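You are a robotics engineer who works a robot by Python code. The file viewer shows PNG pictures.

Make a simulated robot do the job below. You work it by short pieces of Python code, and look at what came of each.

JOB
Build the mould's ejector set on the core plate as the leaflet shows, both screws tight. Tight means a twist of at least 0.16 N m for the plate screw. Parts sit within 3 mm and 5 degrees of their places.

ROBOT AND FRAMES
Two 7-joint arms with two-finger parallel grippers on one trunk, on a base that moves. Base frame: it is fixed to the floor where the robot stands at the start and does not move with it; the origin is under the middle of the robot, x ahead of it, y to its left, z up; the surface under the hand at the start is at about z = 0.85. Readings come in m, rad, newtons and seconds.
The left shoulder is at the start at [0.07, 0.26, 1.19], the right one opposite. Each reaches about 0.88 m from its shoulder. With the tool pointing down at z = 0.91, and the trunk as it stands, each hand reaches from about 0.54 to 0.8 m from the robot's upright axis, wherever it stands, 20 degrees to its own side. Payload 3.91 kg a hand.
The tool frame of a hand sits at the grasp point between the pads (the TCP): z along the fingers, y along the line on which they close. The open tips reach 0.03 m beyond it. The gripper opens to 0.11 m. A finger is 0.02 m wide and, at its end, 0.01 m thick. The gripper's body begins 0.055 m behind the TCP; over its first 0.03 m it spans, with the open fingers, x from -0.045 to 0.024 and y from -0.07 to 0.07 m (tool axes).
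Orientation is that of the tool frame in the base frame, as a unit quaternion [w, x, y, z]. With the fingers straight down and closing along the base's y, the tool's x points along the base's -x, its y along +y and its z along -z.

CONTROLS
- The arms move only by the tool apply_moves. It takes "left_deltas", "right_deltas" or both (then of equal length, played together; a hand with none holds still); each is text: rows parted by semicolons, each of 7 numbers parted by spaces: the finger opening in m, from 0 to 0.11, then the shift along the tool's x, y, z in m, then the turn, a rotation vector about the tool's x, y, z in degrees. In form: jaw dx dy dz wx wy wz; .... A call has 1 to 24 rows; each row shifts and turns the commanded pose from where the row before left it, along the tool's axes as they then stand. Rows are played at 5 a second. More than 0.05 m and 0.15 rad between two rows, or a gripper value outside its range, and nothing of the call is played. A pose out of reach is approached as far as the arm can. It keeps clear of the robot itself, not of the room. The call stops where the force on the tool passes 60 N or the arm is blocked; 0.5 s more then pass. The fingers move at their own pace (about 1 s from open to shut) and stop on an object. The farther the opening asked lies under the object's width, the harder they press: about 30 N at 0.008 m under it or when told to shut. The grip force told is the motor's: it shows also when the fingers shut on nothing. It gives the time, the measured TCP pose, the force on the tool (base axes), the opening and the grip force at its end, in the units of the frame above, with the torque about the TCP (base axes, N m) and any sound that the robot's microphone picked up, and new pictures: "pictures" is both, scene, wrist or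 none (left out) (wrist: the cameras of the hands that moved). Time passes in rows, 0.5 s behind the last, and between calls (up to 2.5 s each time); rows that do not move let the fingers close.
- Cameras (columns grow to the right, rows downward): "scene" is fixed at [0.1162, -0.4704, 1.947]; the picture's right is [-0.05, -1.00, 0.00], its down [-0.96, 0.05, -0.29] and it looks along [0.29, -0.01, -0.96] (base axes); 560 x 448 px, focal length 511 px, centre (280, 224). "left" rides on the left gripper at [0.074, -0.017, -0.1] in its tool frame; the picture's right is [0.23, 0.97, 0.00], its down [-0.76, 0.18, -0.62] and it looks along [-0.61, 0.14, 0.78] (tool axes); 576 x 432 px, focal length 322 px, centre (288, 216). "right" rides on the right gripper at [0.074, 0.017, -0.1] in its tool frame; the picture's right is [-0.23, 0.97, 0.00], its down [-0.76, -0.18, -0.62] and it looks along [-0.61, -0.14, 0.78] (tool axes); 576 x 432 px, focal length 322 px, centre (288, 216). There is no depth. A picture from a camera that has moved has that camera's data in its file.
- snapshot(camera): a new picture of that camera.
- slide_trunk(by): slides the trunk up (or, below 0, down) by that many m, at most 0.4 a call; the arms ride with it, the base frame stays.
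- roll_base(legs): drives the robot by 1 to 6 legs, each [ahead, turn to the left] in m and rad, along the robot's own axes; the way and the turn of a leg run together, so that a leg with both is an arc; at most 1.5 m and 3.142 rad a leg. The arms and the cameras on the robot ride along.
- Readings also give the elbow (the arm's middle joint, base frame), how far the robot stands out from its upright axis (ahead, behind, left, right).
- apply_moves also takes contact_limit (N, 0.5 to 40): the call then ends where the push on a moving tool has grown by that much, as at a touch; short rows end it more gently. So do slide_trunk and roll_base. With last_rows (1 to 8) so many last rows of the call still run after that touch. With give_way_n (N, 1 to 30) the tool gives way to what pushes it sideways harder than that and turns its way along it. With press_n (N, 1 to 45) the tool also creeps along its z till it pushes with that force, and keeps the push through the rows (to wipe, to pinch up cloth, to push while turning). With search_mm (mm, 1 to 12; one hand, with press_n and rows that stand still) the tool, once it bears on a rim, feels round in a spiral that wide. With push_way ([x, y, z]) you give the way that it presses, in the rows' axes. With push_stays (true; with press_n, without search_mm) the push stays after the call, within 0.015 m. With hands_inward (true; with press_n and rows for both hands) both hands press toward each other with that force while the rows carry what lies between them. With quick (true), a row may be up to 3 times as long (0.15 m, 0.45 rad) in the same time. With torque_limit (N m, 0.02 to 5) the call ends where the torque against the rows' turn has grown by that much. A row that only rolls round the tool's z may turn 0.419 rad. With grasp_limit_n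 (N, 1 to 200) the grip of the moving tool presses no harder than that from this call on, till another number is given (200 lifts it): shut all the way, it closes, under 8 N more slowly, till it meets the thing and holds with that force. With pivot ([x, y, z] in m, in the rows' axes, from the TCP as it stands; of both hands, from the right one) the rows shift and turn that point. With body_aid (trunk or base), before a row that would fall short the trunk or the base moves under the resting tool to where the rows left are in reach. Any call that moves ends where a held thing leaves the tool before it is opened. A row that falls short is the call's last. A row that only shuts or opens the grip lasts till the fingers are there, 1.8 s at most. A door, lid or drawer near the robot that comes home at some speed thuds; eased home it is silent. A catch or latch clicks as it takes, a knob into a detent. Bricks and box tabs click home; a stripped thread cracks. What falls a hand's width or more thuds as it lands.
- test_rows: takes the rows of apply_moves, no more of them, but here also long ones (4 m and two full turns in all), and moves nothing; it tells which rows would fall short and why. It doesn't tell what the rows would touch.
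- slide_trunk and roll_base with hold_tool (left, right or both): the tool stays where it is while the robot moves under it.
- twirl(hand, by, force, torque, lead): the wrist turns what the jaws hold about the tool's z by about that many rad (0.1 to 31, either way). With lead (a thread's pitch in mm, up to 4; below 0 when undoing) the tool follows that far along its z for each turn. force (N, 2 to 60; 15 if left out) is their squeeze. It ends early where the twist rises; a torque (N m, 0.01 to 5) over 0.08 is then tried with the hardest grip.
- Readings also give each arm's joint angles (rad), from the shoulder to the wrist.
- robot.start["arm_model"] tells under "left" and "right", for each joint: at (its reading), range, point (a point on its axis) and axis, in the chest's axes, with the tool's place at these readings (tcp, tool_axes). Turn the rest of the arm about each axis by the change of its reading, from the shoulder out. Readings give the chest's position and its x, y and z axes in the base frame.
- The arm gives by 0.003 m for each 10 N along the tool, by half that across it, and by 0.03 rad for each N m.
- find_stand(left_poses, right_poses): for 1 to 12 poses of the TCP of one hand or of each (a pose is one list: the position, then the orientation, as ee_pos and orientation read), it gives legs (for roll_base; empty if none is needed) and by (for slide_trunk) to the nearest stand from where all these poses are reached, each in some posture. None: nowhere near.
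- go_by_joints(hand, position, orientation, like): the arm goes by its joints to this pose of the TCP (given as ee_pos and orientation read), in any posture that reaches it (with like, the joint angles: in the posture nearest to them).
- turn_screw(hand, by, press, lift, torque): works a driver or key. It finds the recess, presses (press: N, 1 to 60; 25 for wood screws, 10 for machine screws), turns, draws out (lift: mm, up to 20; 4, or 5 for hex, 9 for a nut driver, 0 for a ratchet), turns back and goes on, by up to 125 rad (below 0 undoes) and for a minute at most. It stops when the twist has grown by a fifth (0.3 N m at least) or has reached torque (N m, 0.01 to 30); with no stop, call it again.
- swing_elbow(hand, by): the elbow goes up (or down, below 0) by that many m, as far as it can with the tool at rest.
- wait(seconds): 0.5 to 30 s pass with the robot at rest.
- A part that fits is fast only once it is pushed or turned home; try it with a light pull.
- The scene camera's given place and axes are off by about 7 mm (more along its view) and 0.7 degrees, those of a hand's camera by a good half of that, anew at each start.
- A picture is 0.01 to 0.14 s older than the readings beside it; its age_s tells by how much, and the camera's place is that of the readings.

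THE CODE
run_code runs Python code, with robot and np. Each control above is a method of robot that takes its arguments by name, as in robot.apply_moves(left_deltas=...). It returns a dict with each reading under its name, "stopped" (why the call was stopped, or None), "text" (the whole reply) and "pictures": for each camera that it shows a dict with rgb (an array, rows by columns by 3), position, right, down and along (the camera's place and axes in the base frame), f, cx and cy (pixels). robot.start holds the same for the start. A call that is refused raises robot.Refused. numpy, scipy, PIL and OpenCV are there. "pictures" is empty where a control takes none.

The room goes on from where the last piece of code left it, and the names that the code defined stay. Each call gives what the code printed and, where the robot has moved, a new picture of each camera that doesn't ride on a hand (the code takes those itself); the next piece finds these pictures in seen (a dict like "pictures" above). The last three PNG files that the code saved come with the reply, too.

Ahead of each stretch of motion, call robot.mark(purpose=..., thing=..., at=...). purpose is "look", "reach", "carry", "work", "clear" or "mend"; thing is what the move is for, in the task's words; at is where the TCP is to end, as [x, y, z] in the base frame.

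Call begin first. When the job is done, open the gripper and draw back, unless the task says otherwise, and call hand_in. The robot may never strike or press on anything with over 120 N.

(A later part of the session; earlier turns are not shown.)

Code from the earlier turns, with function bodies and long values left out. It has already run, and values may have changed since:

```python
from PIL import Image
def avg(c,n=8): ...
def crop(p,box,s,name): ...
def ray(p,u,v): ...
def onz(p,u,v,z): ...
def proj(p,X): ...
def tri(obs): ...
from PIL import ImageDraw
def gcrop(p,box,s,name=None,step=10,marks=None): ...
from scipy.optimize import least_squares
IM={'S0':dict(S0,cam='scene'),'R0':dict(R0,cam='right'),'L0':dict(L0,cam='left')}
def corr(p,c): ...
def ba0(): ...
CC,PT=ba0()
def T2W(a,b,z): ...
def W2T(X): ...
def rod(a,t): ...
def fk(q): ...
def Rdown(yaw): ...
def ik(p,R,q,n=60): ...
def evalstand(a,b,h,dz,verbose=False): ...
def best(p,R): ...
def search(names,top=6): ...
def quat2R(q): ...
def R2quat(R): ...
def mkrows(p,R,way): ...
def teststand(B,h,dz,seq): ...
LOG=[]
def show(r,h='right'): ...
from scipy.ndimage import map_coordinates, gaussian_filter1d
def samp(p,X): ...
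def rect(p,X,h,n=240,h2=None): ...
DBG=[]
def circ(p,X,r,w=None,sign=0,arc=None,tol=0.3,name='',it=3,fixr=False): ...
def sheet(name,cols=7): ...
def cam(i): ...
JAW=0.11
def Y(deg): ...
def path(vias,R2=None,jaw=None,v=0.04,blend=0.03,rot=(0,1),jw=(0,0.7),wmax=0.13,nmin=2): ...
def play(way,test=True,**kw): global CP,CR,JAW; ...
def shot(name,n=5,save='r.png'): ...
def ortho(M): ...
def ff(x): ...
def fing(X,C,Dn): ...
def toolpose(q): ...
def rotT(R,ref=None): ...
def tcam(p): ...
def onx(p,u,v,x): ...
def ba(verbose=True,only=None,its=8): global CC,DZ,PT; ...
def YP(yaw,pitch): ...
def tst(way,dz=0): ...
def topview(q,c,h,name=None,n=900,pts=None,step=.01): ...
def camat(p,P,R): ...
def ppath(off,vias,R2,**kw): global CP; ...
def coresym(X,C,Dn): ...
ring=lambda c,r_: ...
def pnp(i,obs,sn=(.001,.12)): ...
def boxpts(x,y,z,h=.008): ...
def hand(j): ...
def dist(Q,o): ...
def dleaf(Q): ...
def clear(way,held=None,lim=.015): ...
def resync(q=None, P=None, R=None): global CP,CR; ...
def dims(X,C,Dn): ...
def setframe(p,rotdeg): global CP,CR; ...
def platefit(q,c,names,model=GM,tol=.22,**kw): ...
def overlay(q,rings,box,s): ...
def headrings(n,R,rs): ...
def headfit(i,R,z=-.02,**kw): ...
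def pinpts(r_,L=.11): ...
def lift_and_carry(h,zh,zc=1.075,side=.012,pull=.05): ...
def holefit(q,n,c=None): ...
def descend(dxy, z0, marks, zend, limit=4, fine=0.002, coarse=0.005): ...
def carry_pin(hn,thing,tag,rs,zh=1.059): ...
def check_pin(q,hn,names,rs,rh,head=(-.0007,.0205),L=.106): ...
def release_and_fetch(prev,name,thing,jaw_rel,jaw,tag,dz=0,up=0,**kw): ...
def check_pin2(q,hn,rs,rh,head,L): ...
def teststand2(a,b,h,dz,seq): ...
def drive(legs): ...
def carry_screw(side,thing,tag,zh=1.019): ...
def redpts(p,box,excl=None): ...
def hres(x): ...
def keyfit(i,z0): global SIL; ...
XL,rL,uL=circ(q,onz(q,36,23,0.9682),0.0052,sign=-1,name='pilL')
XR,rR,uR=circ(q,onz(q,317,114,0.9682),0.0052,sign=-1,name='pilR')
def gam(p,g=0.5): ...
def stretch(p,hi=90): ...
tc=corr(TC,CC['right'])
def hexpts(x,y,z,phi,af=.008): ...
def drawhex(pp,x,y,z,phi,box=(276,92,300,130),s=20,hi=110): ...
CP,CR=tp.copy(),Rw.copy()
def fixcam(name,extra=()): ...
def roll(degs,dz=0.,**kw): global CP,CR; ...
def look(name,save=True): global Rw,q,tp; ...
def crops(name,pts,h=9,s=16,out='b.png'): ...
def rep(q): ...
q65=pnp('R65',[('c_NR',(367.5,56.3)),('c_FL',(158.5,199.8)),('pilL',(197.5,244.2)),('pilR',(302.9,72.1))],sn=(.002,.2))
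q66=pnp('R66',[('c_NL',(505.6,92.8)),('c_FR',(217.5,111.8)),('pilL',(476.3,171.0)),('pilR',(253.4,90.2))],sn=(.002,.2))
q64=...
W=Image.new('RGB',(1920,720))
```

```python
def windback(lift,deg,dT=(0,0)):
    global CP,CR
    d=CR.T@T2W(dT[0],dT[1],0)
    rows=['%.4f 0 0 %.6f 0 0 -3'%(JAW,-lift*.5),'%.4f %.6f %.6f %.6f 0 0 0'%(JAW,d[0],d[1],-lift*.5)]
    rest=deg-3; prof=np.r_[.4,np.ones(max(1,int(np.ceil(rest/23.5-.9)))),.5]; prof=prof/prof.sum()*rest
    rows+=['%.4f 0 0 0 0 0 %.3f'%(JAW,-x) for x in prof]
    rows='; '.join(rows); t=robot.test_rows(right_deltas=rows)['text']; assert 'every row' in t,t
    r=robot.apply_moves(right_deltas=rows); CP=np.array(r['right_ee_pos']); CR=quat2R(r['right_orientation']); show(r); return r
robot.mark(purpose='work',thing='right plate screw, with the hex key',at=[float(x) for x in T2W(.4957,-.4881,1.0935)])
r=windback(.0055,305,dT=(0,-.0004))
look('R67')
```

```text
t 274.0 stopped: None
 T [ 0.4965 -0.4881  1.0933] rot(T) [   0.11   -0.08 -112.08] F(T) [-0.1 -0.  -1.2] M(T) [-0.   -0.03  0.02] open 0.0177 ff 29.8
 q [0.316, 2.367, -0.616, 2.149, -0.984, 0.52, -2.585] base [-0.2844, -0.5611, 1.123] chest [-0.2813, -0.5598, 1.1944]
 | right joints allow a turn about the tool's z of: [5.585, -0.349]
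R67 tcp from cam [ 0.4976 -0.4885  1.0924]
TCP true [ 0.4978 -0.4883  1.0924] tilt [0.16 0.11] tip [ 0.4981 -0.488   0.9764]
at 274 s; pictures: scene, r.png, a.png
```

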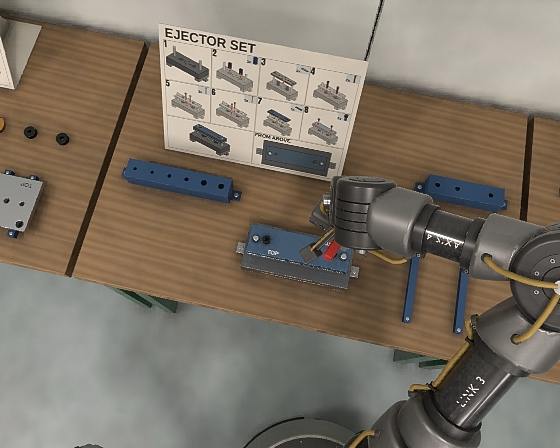

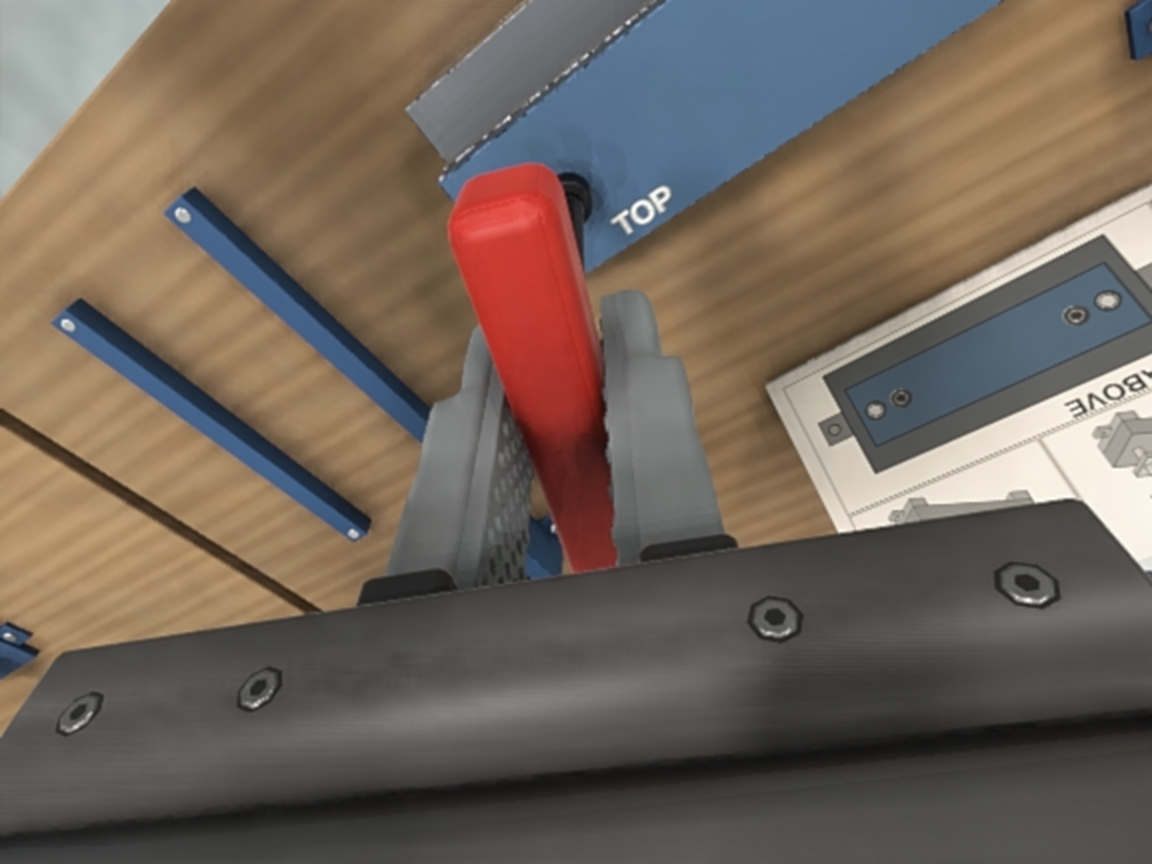

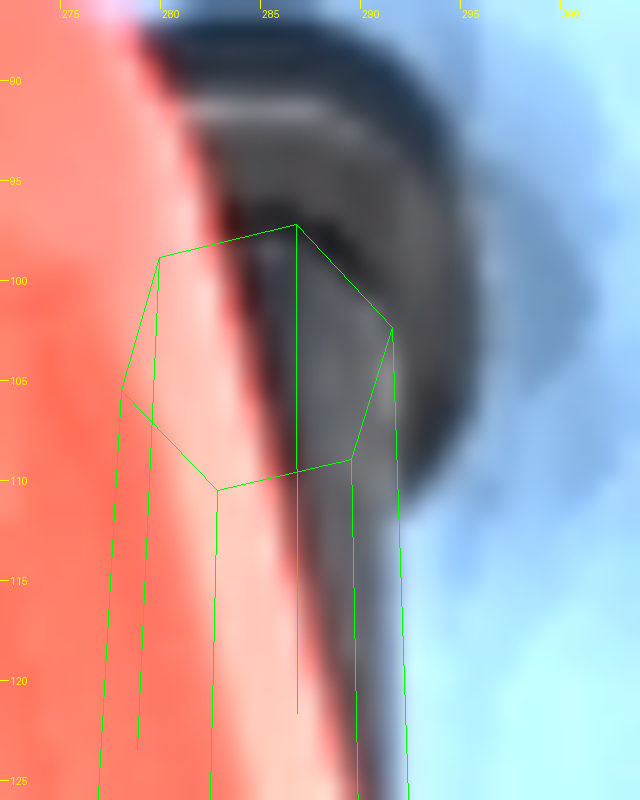

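```python
def headfit(name,ztop,dbg=None):
    # the head's outline against the blue plate, in the tool frame; ztop: depth of its top along the tool
    pp=IM[name]; im=pp['rgb'].astype(float); B=im[...,2]
    th=np.linspace(0,2*np.pi,180,endpoint=False)
    def outline(x,y):
        P=np.r_[np.stack([x+.008*np.cos(th),y+.008*np.sin(th),np.full(180,ztop+.0007)],1),np.stack([x+.008*np.cos(th),y+.008*np.sin(th),np.full(180,ztop+.0095)],1)]
        return proj(tc,P)
    angs=np.radians(np.linspace(-100,48,30)); N=np.stack([np.cos(angs),np.sin(angs)],1); xy=np.zeros(2)
    for it,w in enumerate((4,2,1.2)):
        U=outline(*xy); S=U[(U@N.T).argmax(0)]; ts=np.linspace(-w,w,41); pts=S[:,None,:]+N[:,None,:]*ts[None,:,None]
        V=map_coordinates(np.log(B+8),[pts[...,1]-.5,pts[...,0]-.5],order=3); V=np.exp(V); G=np.gradient(gaussian_filter1d(V,2,axis=1,mode='nearest'),axis=1)
        E=pts[np.arange(30),G.argmax(1)]
        s=least_squares(lambda d:(outline(*d)@N.T).max(0)-(E*N).sum(1),xy,loss='cauchy',f_scale=.25,x_scale=1e-3,diff_step=None); xy=s.x
    return xy,np.median(np.abs(s.fun))
for n,zt in (('R63',1.0930-.9755),('R64',1.0911-.9755),('R65',1.0903-.975),('R66',1.0885-.9748),('R67',1.0935-.975)):
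    xy,e=headfit(n,zt); print(n,np.round(xy*1e3,2),round(e,2))
```

```text
R63 [ 0.54 -0.47] 0.15
R64 [-0.28  0.06] 0.11
R65 [-0.12 -0.01] 0.05
R66 [-0.3   0.02] 0.05
R67 [-0.15 -0.35] 0.09
at 274 s; pictures: none, as the robot has not moved
```

```python
def stroke(dxy,degs,press=6,tl=.2,pre=2):
    global CP,CR
    rows=['%.4f %.6f %.6f 0 0 0 0'%(JAW,dxy[0],dxy[1])]+['%.4f 0 0 0 0 0 0'%JAW]*pre+['%.4f 0 0 0 0 0 %.3f'%(JAW,d) for d in degs]
    rows='; '.join(rows); t=robot.test_rows(right_deltas=rows)['text']; assert 'every row' in t,t
    r=robot.apply_moves(right_deltas=rows,press_n=press,torque_limit=tl); CP=np.array(r['right_ee_pos']); CR=quat2R(r['right_orientation']); show(r); return r
robot.mark(purpose='work',thing='right plate screw, with the hex key',at=[float(x) for x in T2W(.4957,-.4881,1.085)])
prof=[2,3,5,10,16]+[22]*11+[17,10]; print(sum(prof))
r=stroke((0,-.0003),prof)
look('R68'); print(headfit('R68',.113))
crops('R68',['c_NL','c_FR','pilL','pilR'],h=10,s=20)
```

```text
305
t 278.7 stopped: None
 T [ 0.4959 -0.4876  1.0854] rot(T) [ -0.05  -0.26 -57.15] F(T) [-0.7 -0.1  5.4] M(T) [-0.02  0.04  0.04] open 0.0177 ff 29.8
 q [0.475, 2.18, -0.52, 2.143, -1.295, 0.461, 2.723] base [-0.2844, -0.5611, 1.123] chest [-0.2829, -0.5598, 1.1944]
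 | right joints allow a turn about the tool's z of: [0.175, -5.76]
R68 tcp from cam [ 0.4958 -0.4875  1.0842]
pilL [0.8 1.1 0. ] 10.5
pnp res 0.06 d [-0.2 -0.7  0.1]
TCP true [ 0.4953 -0.4879  1.0836] tilt [ 0.06 -0.08] tip [ 0.4954 -0.4881  0.9676]
(array([-0.001 , -0.0001]), np.float64(0.0673312963040189))
c_NL [507.97  93.1 ]
c_FR [215.82 112.62]
pilL [478.72 172.06]
pilR [252.37  92.1 ]
at 279 s; pictures: scene, r.png, a.png, b.png
```

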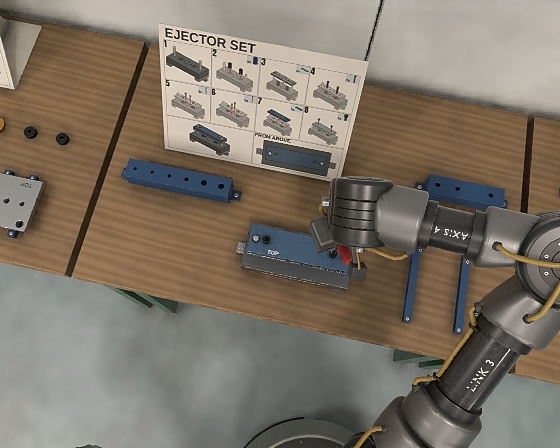

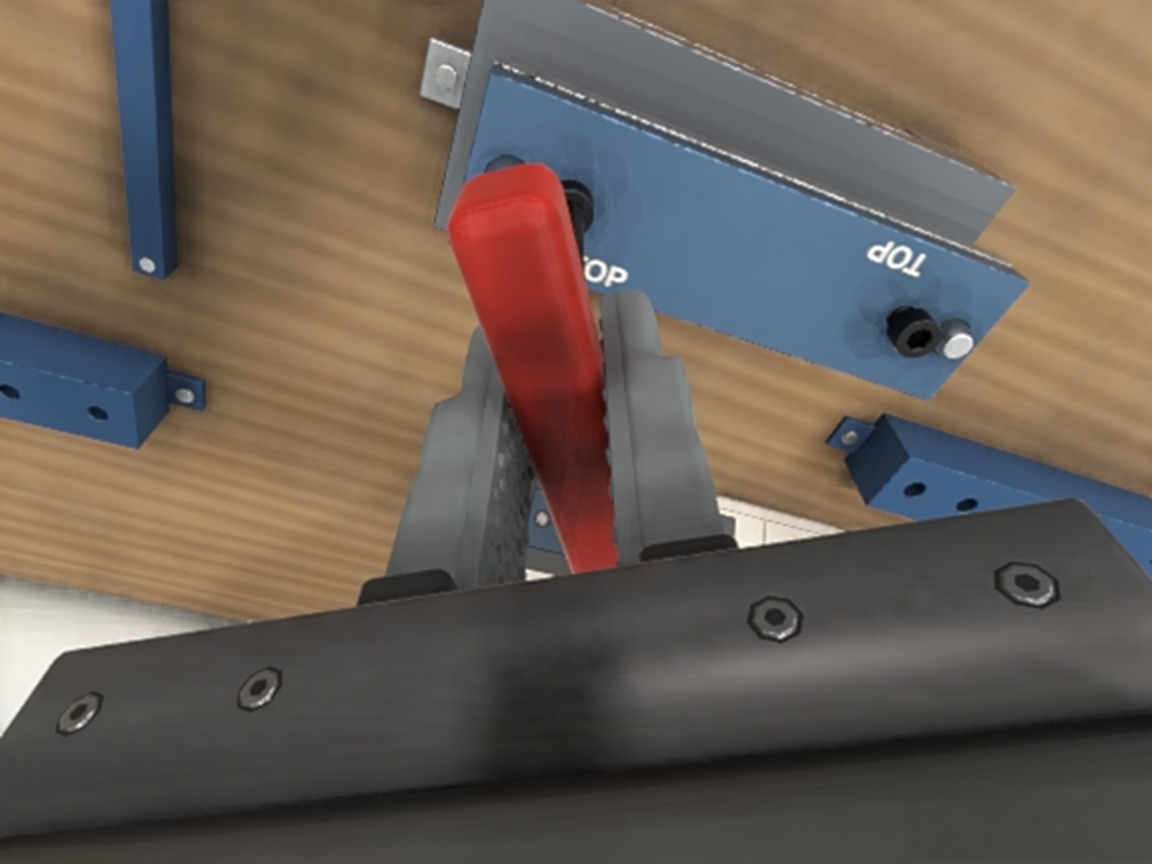

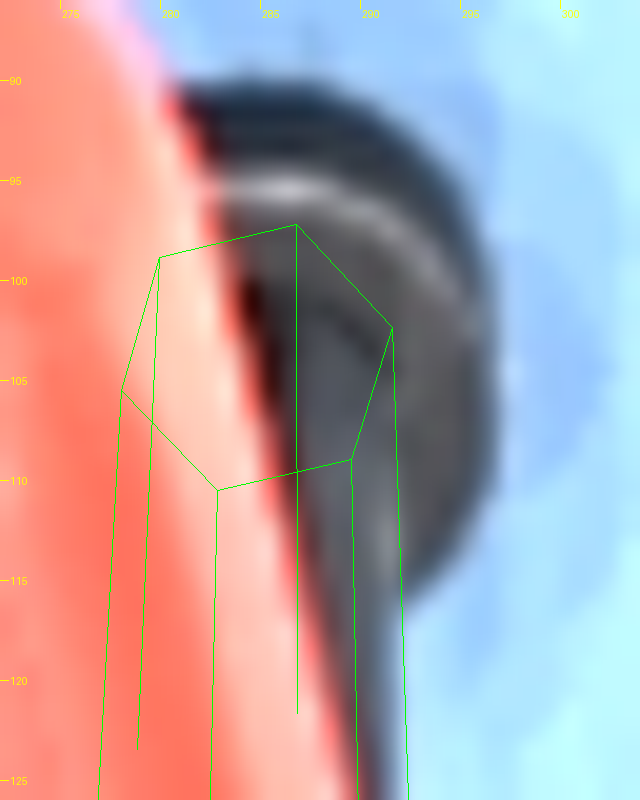

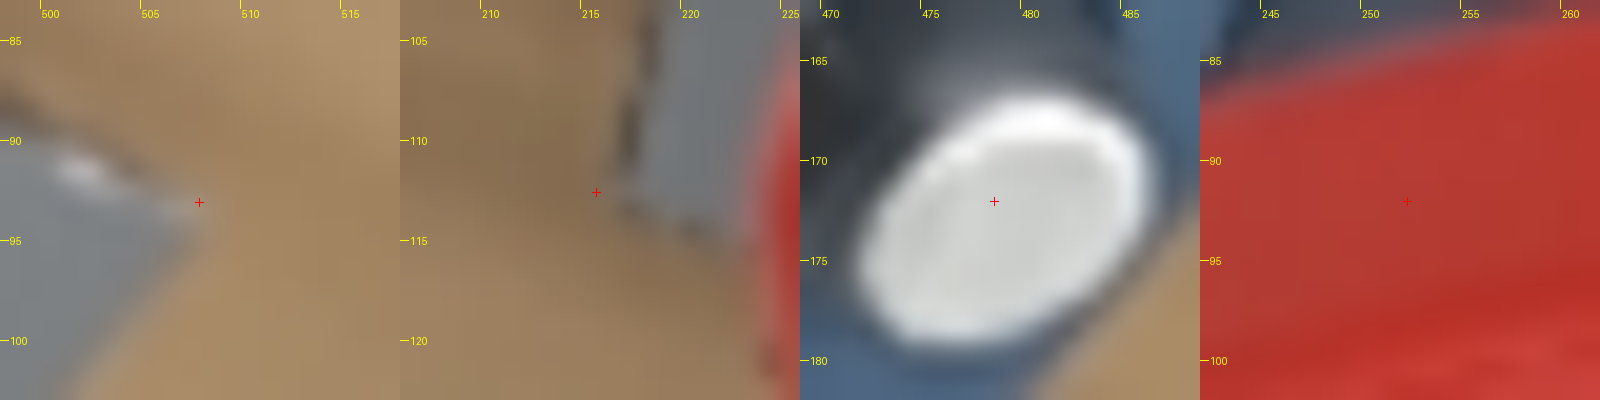

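```python
import cv2
REF68=[('c_NL',(508.5,93.7)),('c_FR',(216.9,113.9)),('pilL',(479.2,173.1))]
def track(n0,n1,uv,guess=None,win=15):
    g=lambda n:cv2.cvtColor(IM[n]['rgb'],cv2.COLOR_RGB2GRAY)
    p0=np.float32(uv).reshape(-1,1,2)-.5; p1=(p0 if guess is None else np.float32(guess).reshape(-1,1,2)-.5).copy()
    p1,st,er=cv2.calcOpticalFlowPyrLK(g(n0),g(n1),p0,p1,winSize=(win,win),maxLevel=0,flags=cv2.OPTFLOW_USE_INITIAL_FLOW,criteria=(3,60,.002))
    return p1.reshape(-1,2)+.5,er.ravel()
q68=pnp('R68',REF68,sn=(.002,.2)); tp68,_=rep(q68)
def headdepth(name,z0=.111):
    xy,e=headfit(name,z0); z=z0+(xy[0]+.0002)/.343; xy,e=headfit(name,z); return z+(xy[0]+.0002)/.343,xy
zd,xy=headdepth('R68'); print('head depth',zd,'head top z',tp68[2]-zd,xy)
zd,xy=headdepth('R66',.114); print('R66 head depth',zd,'head top z',toolpose(q66)[0][2]-zd,xy)
zd,xy=headdepth('R65',.115); print('R65 head depth',zd,'head top z',toolpose(q65)[0][2]-zd,xy)
zd,xy=headdepth('R64',.115); print('R64 head depth',zd,'head top z',toolpose(q64)[0][2]-zd,xy)
# blue plate corners and left screw
bc=[(247.8,32.6),(514.2,141.3),(466.0,200.0),(457,166)]
u66,er=track('R68','R66',bc,guess=[(248.5,31),(511.5,138.5),(463.5,197.5),(454,163.5)]); print(u66,er)
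for a_,b_ in zip(bc,u66): print(np.round(W2T(onz(q68,*a_,.9578)),4),np.round(W2T(onz(q66,*b_,.9578)),4))
```

```text
pnp res 0.22 d [-0.3 -0.8 -0.7]
TCP true [ 0.4949 -0.4884  1.0841] tilt [ 0.12 -0.06] tip [ 0.4951 -0.4885  0.9681]
head depth 0.11058210293518306 head top z 0.9735522579347196 [-0.0002 -0.    ]
R66 head depth 0.1134060550216573 head top z 0.9750979721412425 [-0.0002  0.    ]
R65 head depth 0.11556859921844569 head top z 0.9747766388323298 [-0.0002 -0.    ]
R64 head depth 0.1153939240879953 head top z 0.9756726425863922 [-0.0002  0.0001]
[[247.2959  30.5975]
 [510.7113 139.7382]
 [462.8924 198.8179]
 [454.6643 163.8071]] [8.3017 1.7753 1.8544 2.5282]
[ 0.4648 -0.523   0.9578] [ 0.4652 -0.5234  0.9578]
[ 0.468  -0.3152  0.9578] [ 0.4683 -0.3151  0.9578]
[ 0.5253 -0.3134  0.9578] [ 0.5264 -0.3132  0.9578]
[ 0.5    -0.3422  0.9578] [ 0.5    -0.342   0.9578]
at 279 s; pictures: none, as the robot has not moved
```

```python
NS=[69]
def quiet(name,n=6):
    p=avg('right',n); IM[name]=dict(p,cam='right',CP=CP.copy(),CR=CR.copy(),rd=LOG[-1]); return corr(p,CC['right'])
def endview(ref='R68',REF=None):
    REF=REF or REF68
    name='R%d'%NS[0]; NS[0]+=1; qq=quiet(name,8)
    g=[proj(qq,PT[k]) for k,_ in REF]; off=np.array([u for _,u in REF])-np.array([proj(corr(IM[ref],CC['right']),PT[k]) for k,_ in REF])
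    uv,er=track(ref,name,[u for _,u in REF],guess=np.array(g)+off)
    qq=pnp(name,[(k,u) for (k,_),u in zip(REF,uv)],sn=(.002,.2)); t_,R_=rep(qq)
    zd,xy=headdepth(name); print(name,'track err',er.round(1),'key in %.1f mm, head top z %.4f'%((.116-zd)*1e3,t_[2]-zd))
    return t_[2],t_[2]-zd,name
def cycle(ztcp,zhead,degs,back=305,dT=(0,0),**kw):
    lift=zhead+.116+.0028-ztcp
    windback(lift,back,dT=dT)
    name='R%d'%NS[0]; NS[0]+=1; quiet(name)
    xy,e=headfit(name,.116+.0024); d=xy-[-.00015,0]; print(name,'offset mm',np.round(d*1e3,2),e); assert np.linalg.norm(d)<.002 and e<.25
    return stroke(d,degs,**kw)
zt,zh=tp68[2],.9736
for k in range(2):
    r=cycle(zt,zh,prof,dT=(0,-.0002))
    if r['stopped']: break
    zt,zh,nm=endview()
    if zt-zh>.1125: break
drawhex(IM[nm],0,0,.116,30,box=(272,86,304,126),s=20).save('a.png')
```

```text
t 282.4 stopped: None
 T [ 0.496  -0.4884  1.0922] rot(T) [  -0.21    0.16 -112.19] F(T) [-0.   0.1 -1.1] M(T) [-0.02 -0.01 -0.01] open 0.0177 ff 30.0
 q [0.309, 2.372, -0.627, 2.145, -0.969, 0.522, -2.585] base [-0.2844, -0.5611, 1.123] chest [-0.2821, -0.5599, 1.193]
 | right joints allow a turn about the tool's z of: [5.585, -0.349]
R69 offset mm [0.02 0.48] 0.11503970468923086
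t 287.1 stopped: None
 T [ 0.4966 -0.4881  1.0842] rot(T) [ -0.19   0.15 -57.04] F(T) [0.2 0.1 6. ] M(T) [-0.06  0.09  0.04] open 0.0177 ff 29.9
 q [0.471, 2.183, -0.527, 2.138, -1.285, 0.466, 2.71] base [-0.2844, -0.5611, 1.123] chest [-0.2827, -0.5584, 1.193]
 | right joints allow a turn about the tool's z of: [0.175, -5.76]
pnp res 0.16 d [-0.6 -1.4 -1.2]
TCP true [ 0.4954 -0.4886  1.0831] tilt [-0.26  0.01] tip [ 0.4949 -0.4886  0.9671]
R70 track err [2.6 1.2 4.9] key in 5.5 mm, head top z 0.9726
t 290.7 stopped: None
 T [ 0.4957 -0.4863  1.0891] rot(T) [   0.      0.   -112.19] F(T) [ 0.3 -0.7 -1.3] M(T) [-0.04  0.01  0.  ] open 0.0177 ff 30.5
 q [0.319, 2.358, -0.618, 2.15, -0.99, 0.51, -2.581] base [-0.2844, -0.5611, 1.123] chest [-0.2826, -0.5588, 1.1929]
 | right joints allow a turn about the tool's z of: [5.585, -0.349]
R71 offset mm [-0.54 -0.19] 0.06928459132143416
t 295.6 stopped: None
 T [ 0.4967 -0.4883  1.0819] rot(T) [  0.22   0.28 -57.38] F(T) [-0.4  0.8  6. ] M(T) [0.08 0.05 0.  ] open 0.0177 ff 29.4
 q [0.487, 2.176, -0.532, 2.143, -1.293, 0.457, 2.721] base [-0.2844, -0.5611, 1.123] chest [-0.2831, -0.5591, 1.193]
 | right joints allow a turn about the tool's z of: [0.175, -5.76]
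pnp res 0.32 d [-1.6  0.3 -2.3]
TCP true [ 0.4956 -0.489   1.0822] tilt [-0.3   0.26] tip [ 0.495  -0.4885  0.9662]
R72 track err [2.6 1.2 4. ] key in 5.5 mm, head top z 0.9717
at 296 s; pictures: scene, a.png
```

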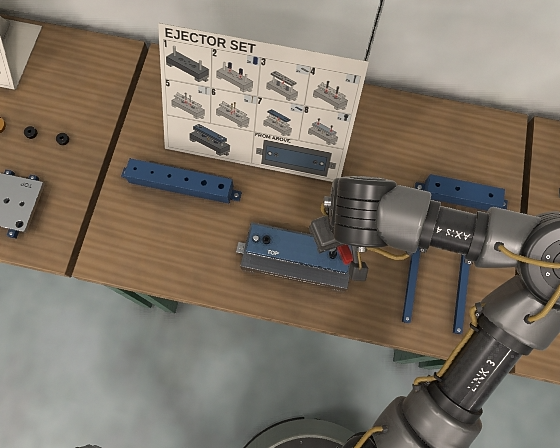

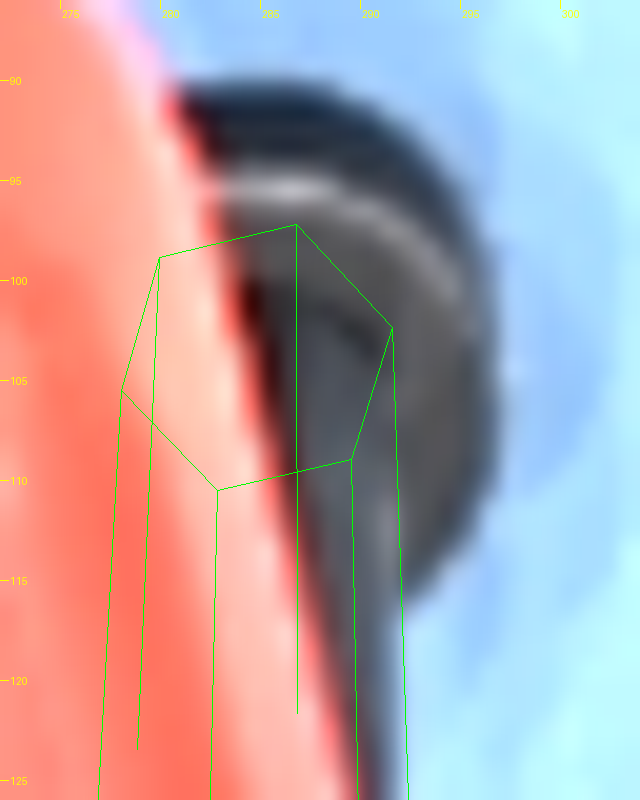

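```python
robot.mark(purpose='work',thing='right plate screw, with the hex key',at=[float(x) for x in T2W(.4957,-.4881,1.080)])
for k in range(2):
    r=cycle(zt,zh,prof,dT=(0,0))
    if r['stopped']: break
    zt,zh,nm=endview()
    if zt-zh>.1125: break
Image.fromarray(IM[nm]['rgb']).resize((1152,864),Image.LANCZOS).save('r.png')
```

```text
t 299.1 stopped: None
 T [ 0.4958 -0.4883  1.0874] rot(T) [   0.08    0.11 -112.08] F(T) [ 0.4 -0.1 -1.4] M(T) [ 0.04 -0.04 -0.01] open 0.0177 ff 30.0
 q [0.314, 2.363, -0.627, 2.152, -0.974, 0.51, -2.583] base [-0.2844, -0.5611, 1.123] chest [-0.283, -0.5592, 1.1931]
 | right joints allow a turn about the tool's z of: [5.585, -0.349]
R73 offset mm [-0.23  0.07] 0.08870804343177952
t 303.9 stopped: None
 T [ 0.4976 -0.4874  1.0829] rot(T) [  0.03   0.43 -56.93] F(T) [-1.9  1.4  0. ] M(T) [0.1  0.19 0.01] open 0.0177 ff 30.0
 q [0.485, 2.183, -0.532, 2.138, -1.29, 0.469, 2.707] base [-0.2844, -0.5611, 1.125] chest [-0.2828, -0.5591, 1.193]
 | right joints allow a turn about the tool's z of: [0.175, -5.76]
pnp res 0.48 d [-1.1 -0.7 -1.7]
TCP true [ 0.4962 -0.4895  1.0831] tilt [-0.51  0.39] tip [ 0.4952 -0.4887  0.9671]
R74 track err [3.  1.7 5.2] key in 3.4 mm, head top z 0.9705
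at 304 s; pictures: scene, r.png
```

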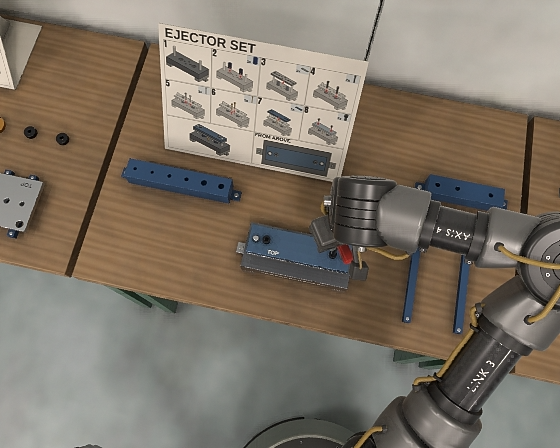

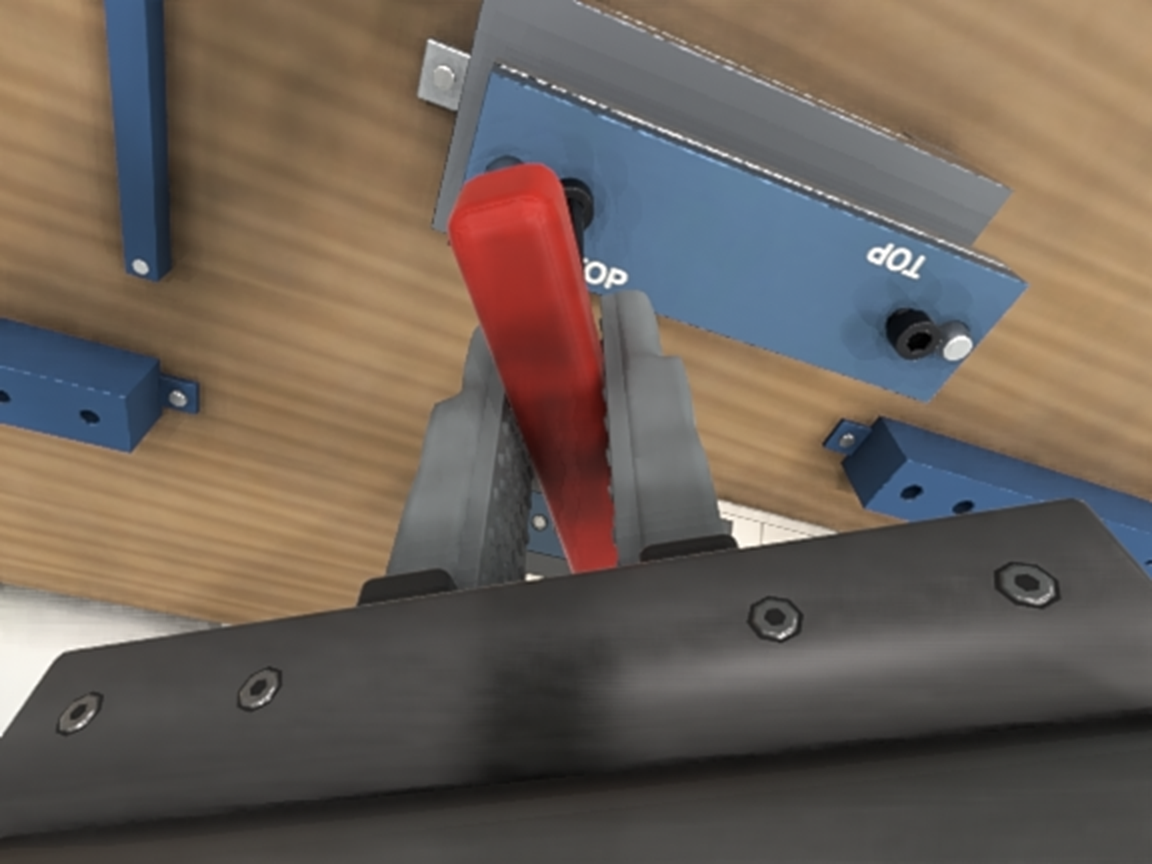

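```python
r=cycle(zt,zh,prof,dT=(-.0003,.0002))
zt,zh,nm=endview()
```

```text
t 307.5 stopped: None
 T [ 0.4959 -0.4883  1.0901] rot(T) [   0.19    0.02 -112.19] F(T) [-0.  -0.3 -0.6] M(T) [ 0.    0.02 -0.01] open 0.0177 ff 30.3
 q [0.325, 2.36, -0.621, 2.15, -0.99, 0.513, -2.583] base [-0.2844, -0.5611, 1.123] chest [-0.2832, -0.5591, 1.1932]
 | right joints allow a turn about the tool's z of: [5.585, -0.349]
R75 offset mm [0.12 0.46] 0.05276682626019635
t 309.7 stopped: stopped in row 9 (right hand): the torque grew by the amount asked; the commanded pose is now the measured one
 T [ 0.4957 -0.4881  1.0826] rot(T) [   0.2     0.03 -134.94] F(T) [-0.1  0.6  0.3] M(T) [ 0.03  0.01 -0.46] open 0.0178 ff 29.8
 q [0.342, 2.328, -0.621, 2.157, -1.012, 0.487, -2.183] base [-0.2844, -0.5611, 1.123] chest [-0.2832, -0.5591, 1.1932]
 | right joints allow a turn about the tool's z of: [5.236, -0.698]
 | stopped in row 9 (right hand): the torque grew by the amount asked; the commanded pose is now the measured one
pnp res 0.4 d [  83.8 -129.8  106.8]
TCP true [ 0.5167 -0.4143  0.9105] tilt [-23.68  -3.52] tip [ 0.4688 -0.4214  0.8051]
R76 track err [ 3.  13.6  5.2] key in 4.4 mm, head top z 0.7989
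at 310 s; pictures: scene
```

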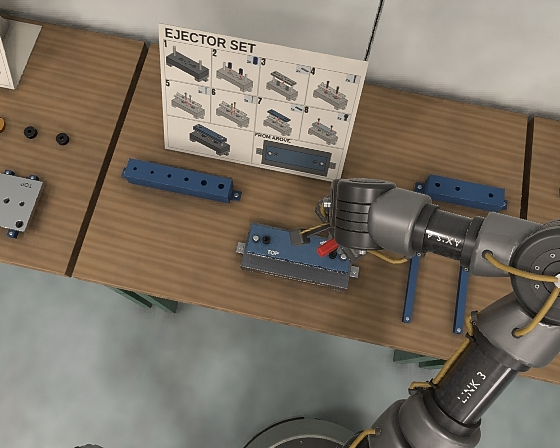

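```python
print(LOG[-1]['text'])
nm='R76'
Image.fromarray(IM[nm]['rgb']).resize((1152,864),Image.LANCZOS).save('r.png')
W=Image.new('RGB',(1280,800))
for i,n in enumerate(['R75','R76']): W.paste(drawhex(IM[n],0,0,.116,30,box=(272,86,304,126),s=20),(640*i,0))
W.save('a.png')
crops('R76',['c_NR','c_FR','pilL','pilR','c_NL'],h=10,s=20)
```

```text
time: 309.7
left_ee_pos: [-0.0205, -0.1829, 1.1789]
left_orientation: [-0.001, -0.532, 0.847, 0.0]
left_force: [-0.3, 1.0, -0.2]
left_moment: [0.0, 0.0, -0.01]
left_opening: 0.1101
left_finger_force: 0.1
left_joint angles: [2.498, -0.223, -2.066, 1.482, -0.876, 0.955, -2.89]
left_elbow: [-0.2876, -0.2247, 1.4728]
right_ee_pos: [0.3535, -0.5991, 1.0826]
right_orientation: [0.001, 0.499, 0.867, 0.001]
right_force: [0.1, 0.6, 0.3]
right_moment: [0.03, 0.0, -0.46]
right_opening: 0.0178
right_finger_force: 29.8
right_joint angles: [0.342, 2.328, -0.621, 2.157, -1.012, 0.487, -2.183]
right_elbow: [0.2117, -0.785, 1.4313]
right joints allow a turn about the tool's z of: [5.236, -0.698]
trunk travel left (down, up): [-0.703, 0.237]
robot x, y, heading: [-0.2844, -0.5611, 1.123]
stands out: [0.501, 0.284, 0.328, 0.643]
chest position: [-0.2832, -0.5591, 1.1932]
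chest axes: [[0.4329, 0.9014, -0.0002], [-0.9014, 0.4329, 0.0003], [0.0004, 0.0001, 1.0]]
stopped in row 9 (right hand): the torque grew by the amount asked; the commanded pose is now the measured one
c_NR [203.76  92.78]
c_FR [302.22 149.71]
pilR [266.47 130.88]
at 310 s; pictures: r.png, a.png, b.png
```

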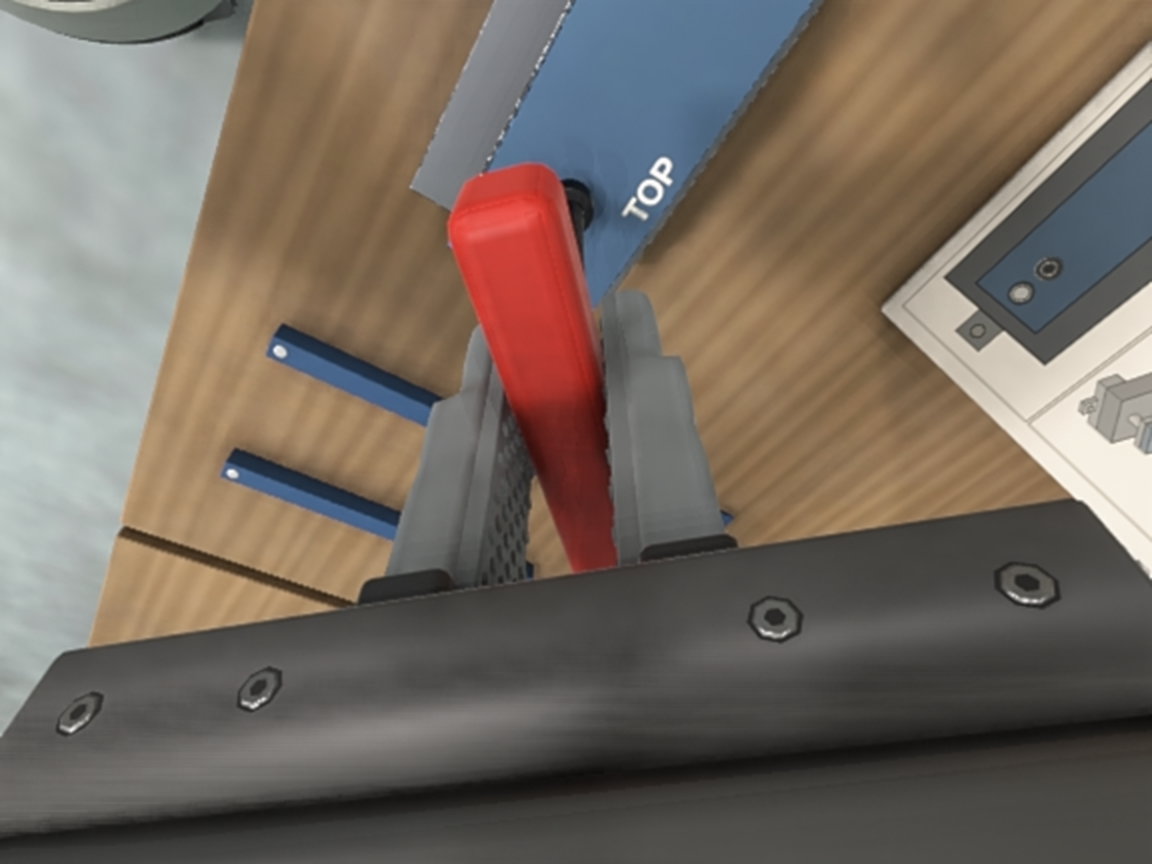

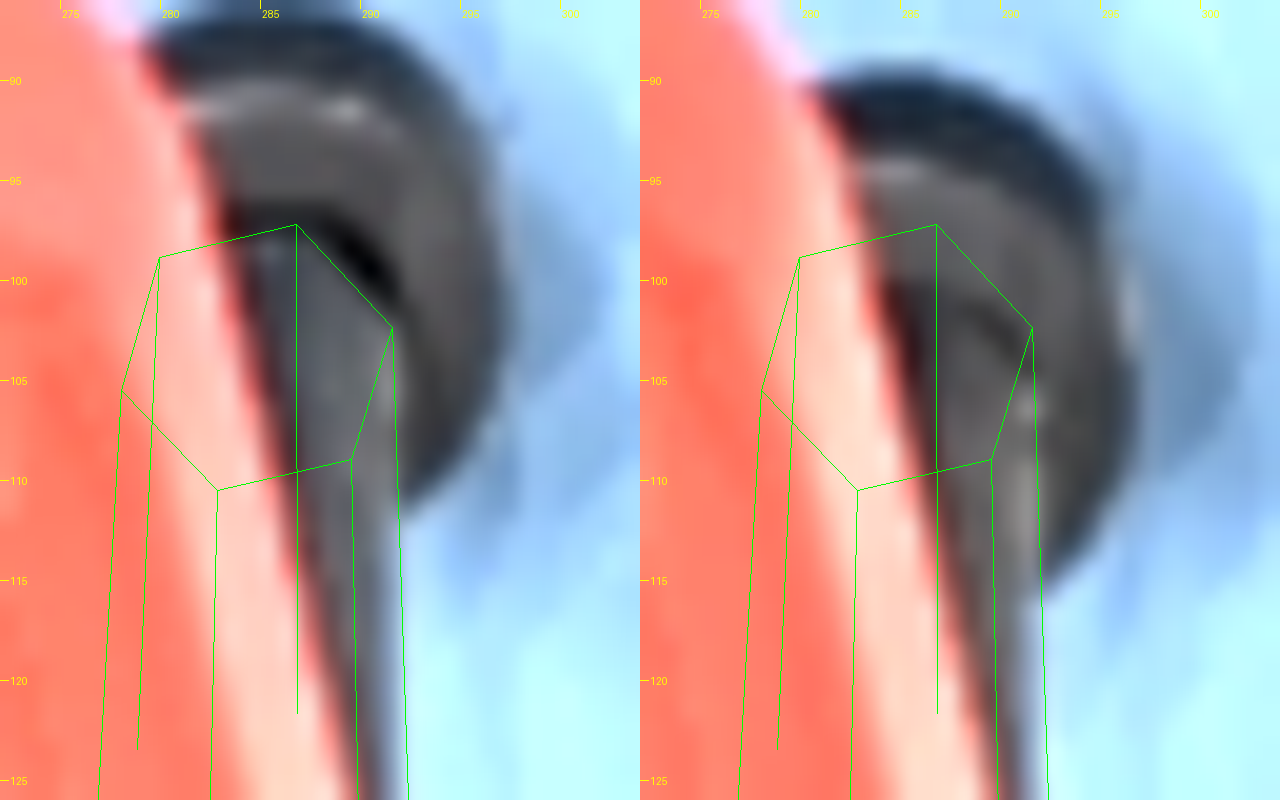

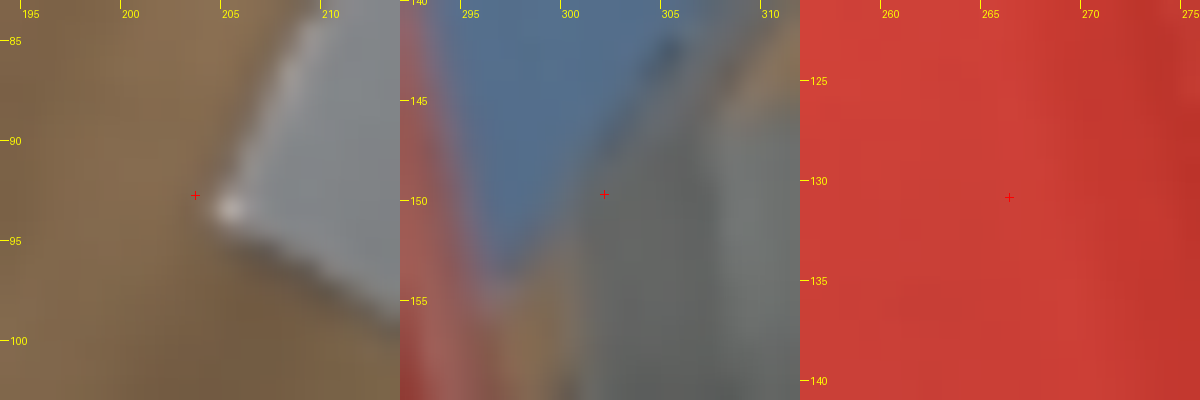

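```python
q62=pnp('R62',[('pilL',uL),('pilR',uR),('c_FR',(364.4,32.9))])
W=Image.new('RGB',(1800,900))
qs=dict(q62,rgb=stretch(IM['R62'],200)['rgb'])
W.paste(overlay(qs,[(T2W(.4957,-.3519,.9755),.008,'lime'),(T2W(.4957,-.3519,.9655),.008,'red'),(T2W(.4957,-.3519,.9578),.0055,'yellow'),(T2W(.4958,-.33,.9578),.007,'yellow')],(22,2,102,62),11),(0,0))
qs=dict(q68,rgb=stretch(IM['R68'],160)['rgb'])
W.paste(overlay(qs,[(T2W(.4957,-.3519,.9755),.008,'lime'),(T2W(.4957,-.3519,.9655),.008,'red'),(T2W(.4957,-.3519,.9578),.0055,'yellow'),(T2W(.4958,-.33,.9578),.007,'yellow')],(432,140,492,190),15),(900,0))
W.save('a.png')
Image.fromarray(IM['R56']['rgb']).resize((1152,864),Image.LANCZOS).save('b.png')
Image.fromarray(IM['R53']['rgb']).resize((1152,864),Image.LANCZOS).save('c.png')
print(W2T(q62['position']),W2T(q68['position']))
```

```text
pnp res 0.39 d [-0.1 -1.3 -0.6]
[ 0.5721 -0.4642  1.1899] [ 0.4219 -0.5124  1.1814]
at 310 s; pictures: a.png, b.png, c.png
```

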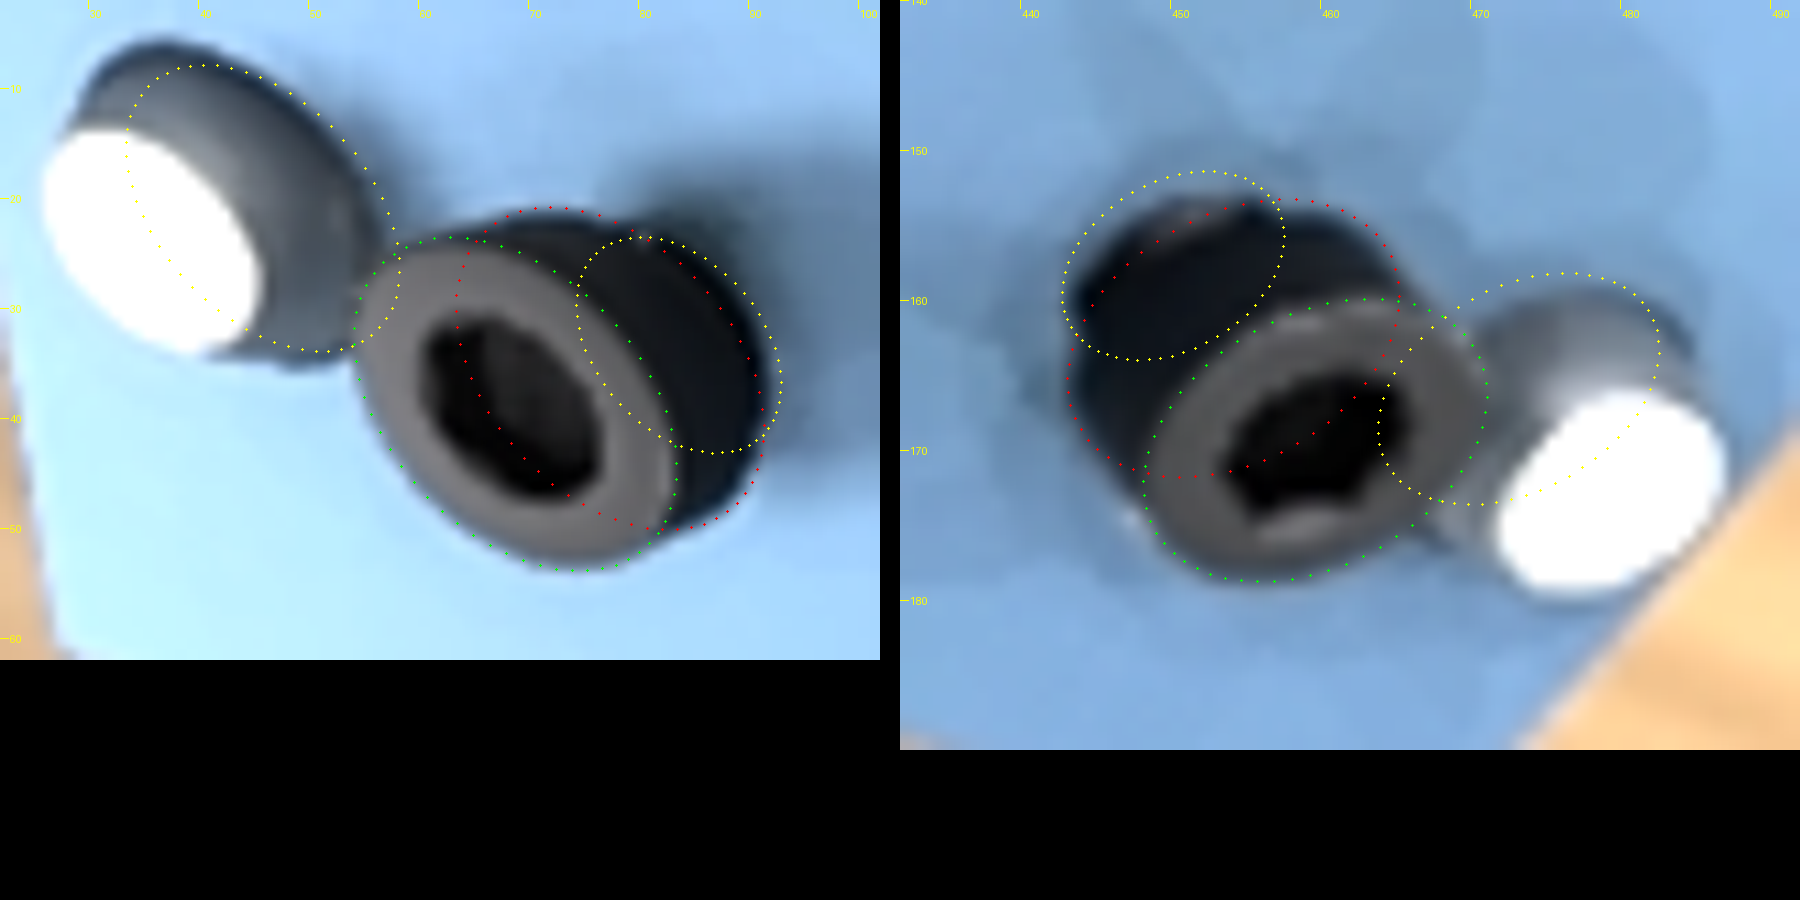

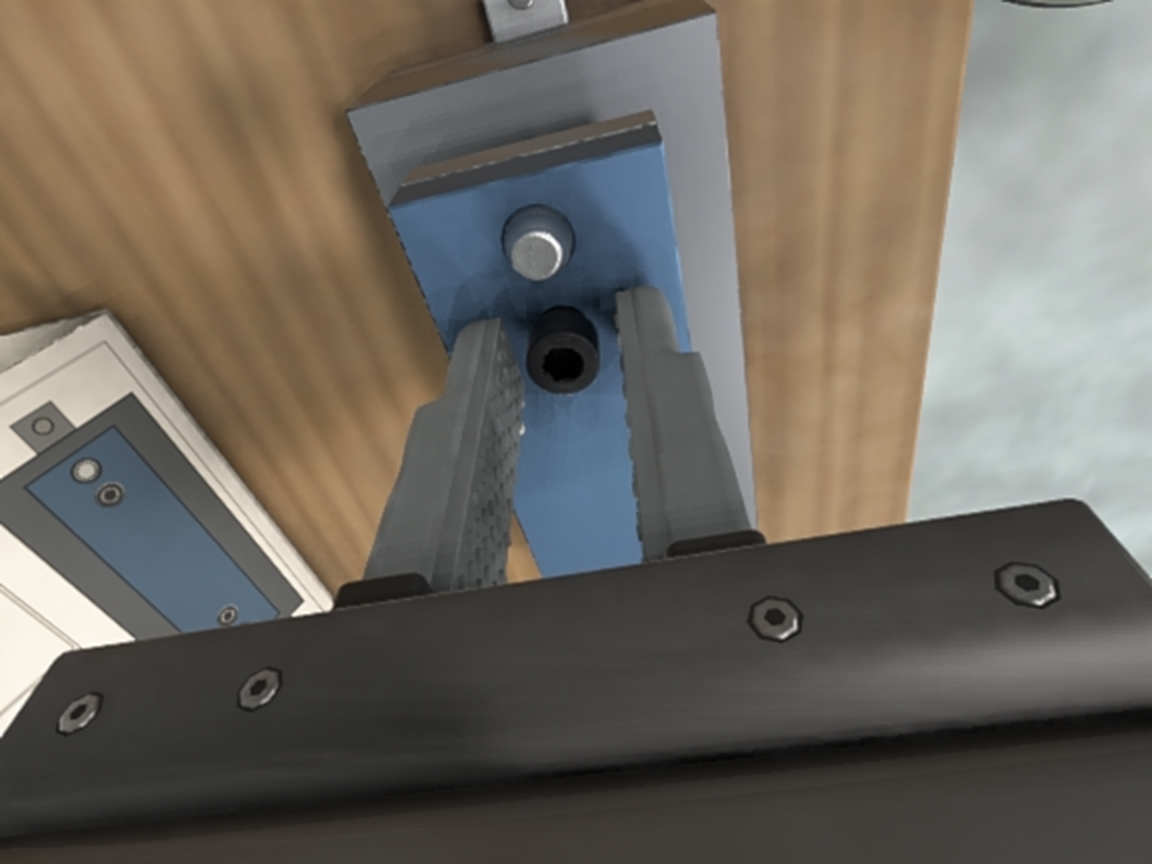

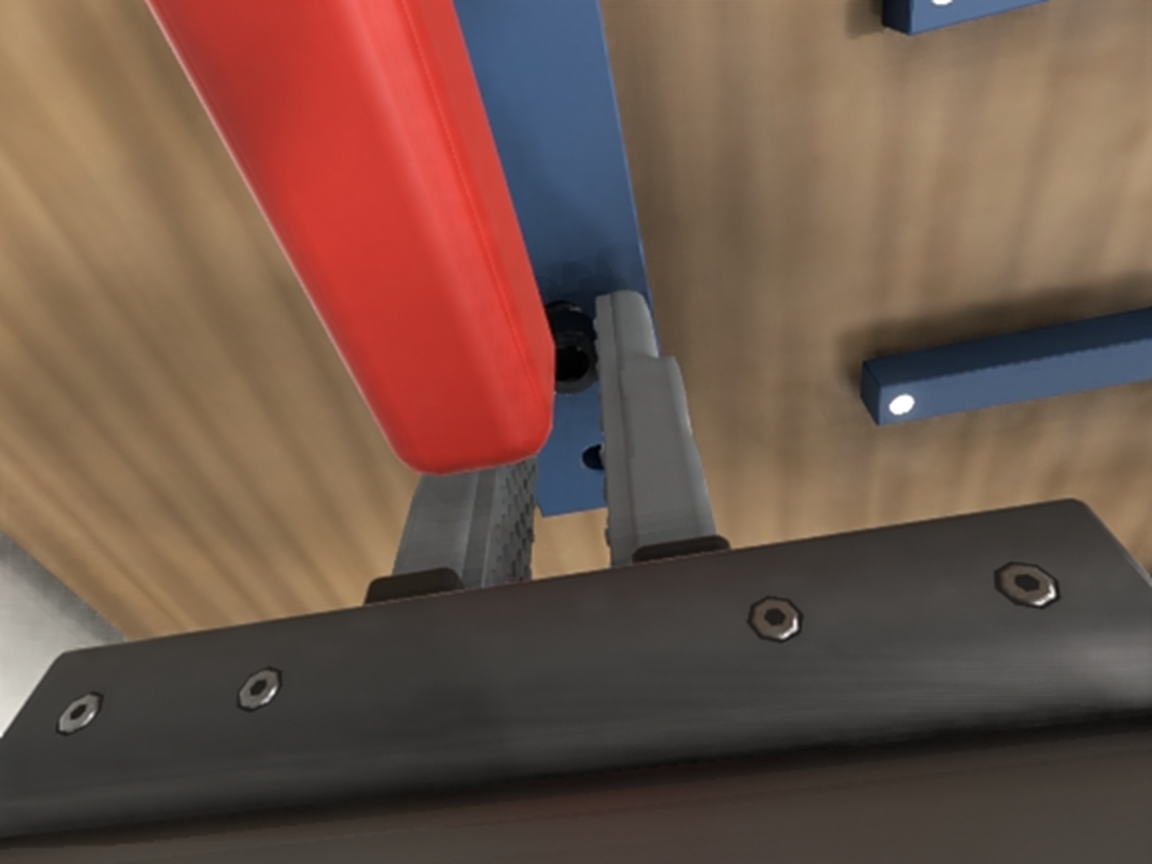

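```python
BC={'NR':(.4657,-.5252),'NL':(.4657,-.3152),'FL':(.5257,-.3152),'FR':(.5257,-.5252)}
QS={'R62':q62,'R64':q64,'R65':q65,'R66':q66,'R68':q68}
tiles=[]
for n,qq in QS.items():
    for k,(a_,b_) in BC.items():
        u=proj(qq,T2W(a_,b_,.9578)); u2=proj(qq,T2W(a_,b_,.9608)); x,y=int(round(u[0])),int(round(u[1]))
        if 3<x<573 and 3<y<260:
            im=gcrop(IM[n],(x-9,y-9,x+9,y+9),20,step=5,marks=[u]); d=ImageDraw.Draw(im); d.text((150,340),n+' '+k,fill='red')
            xx,yy=(u2[0]-x+9)*20,(u2[1]-y+9)*20; d.ellipse([xx-3,yy-3,xx+3,yy+3],outline='lime'); tiles.append(im)
W=Image.new('RGB',(360*5,360*(-(-len(tiles)//5))))
for i,t in enumerate(tiles): W.paste(t,(360*(i%5),360*(i//5)))
W.save('a.png')
```

```text
at 310 s; pictures: a.png
```

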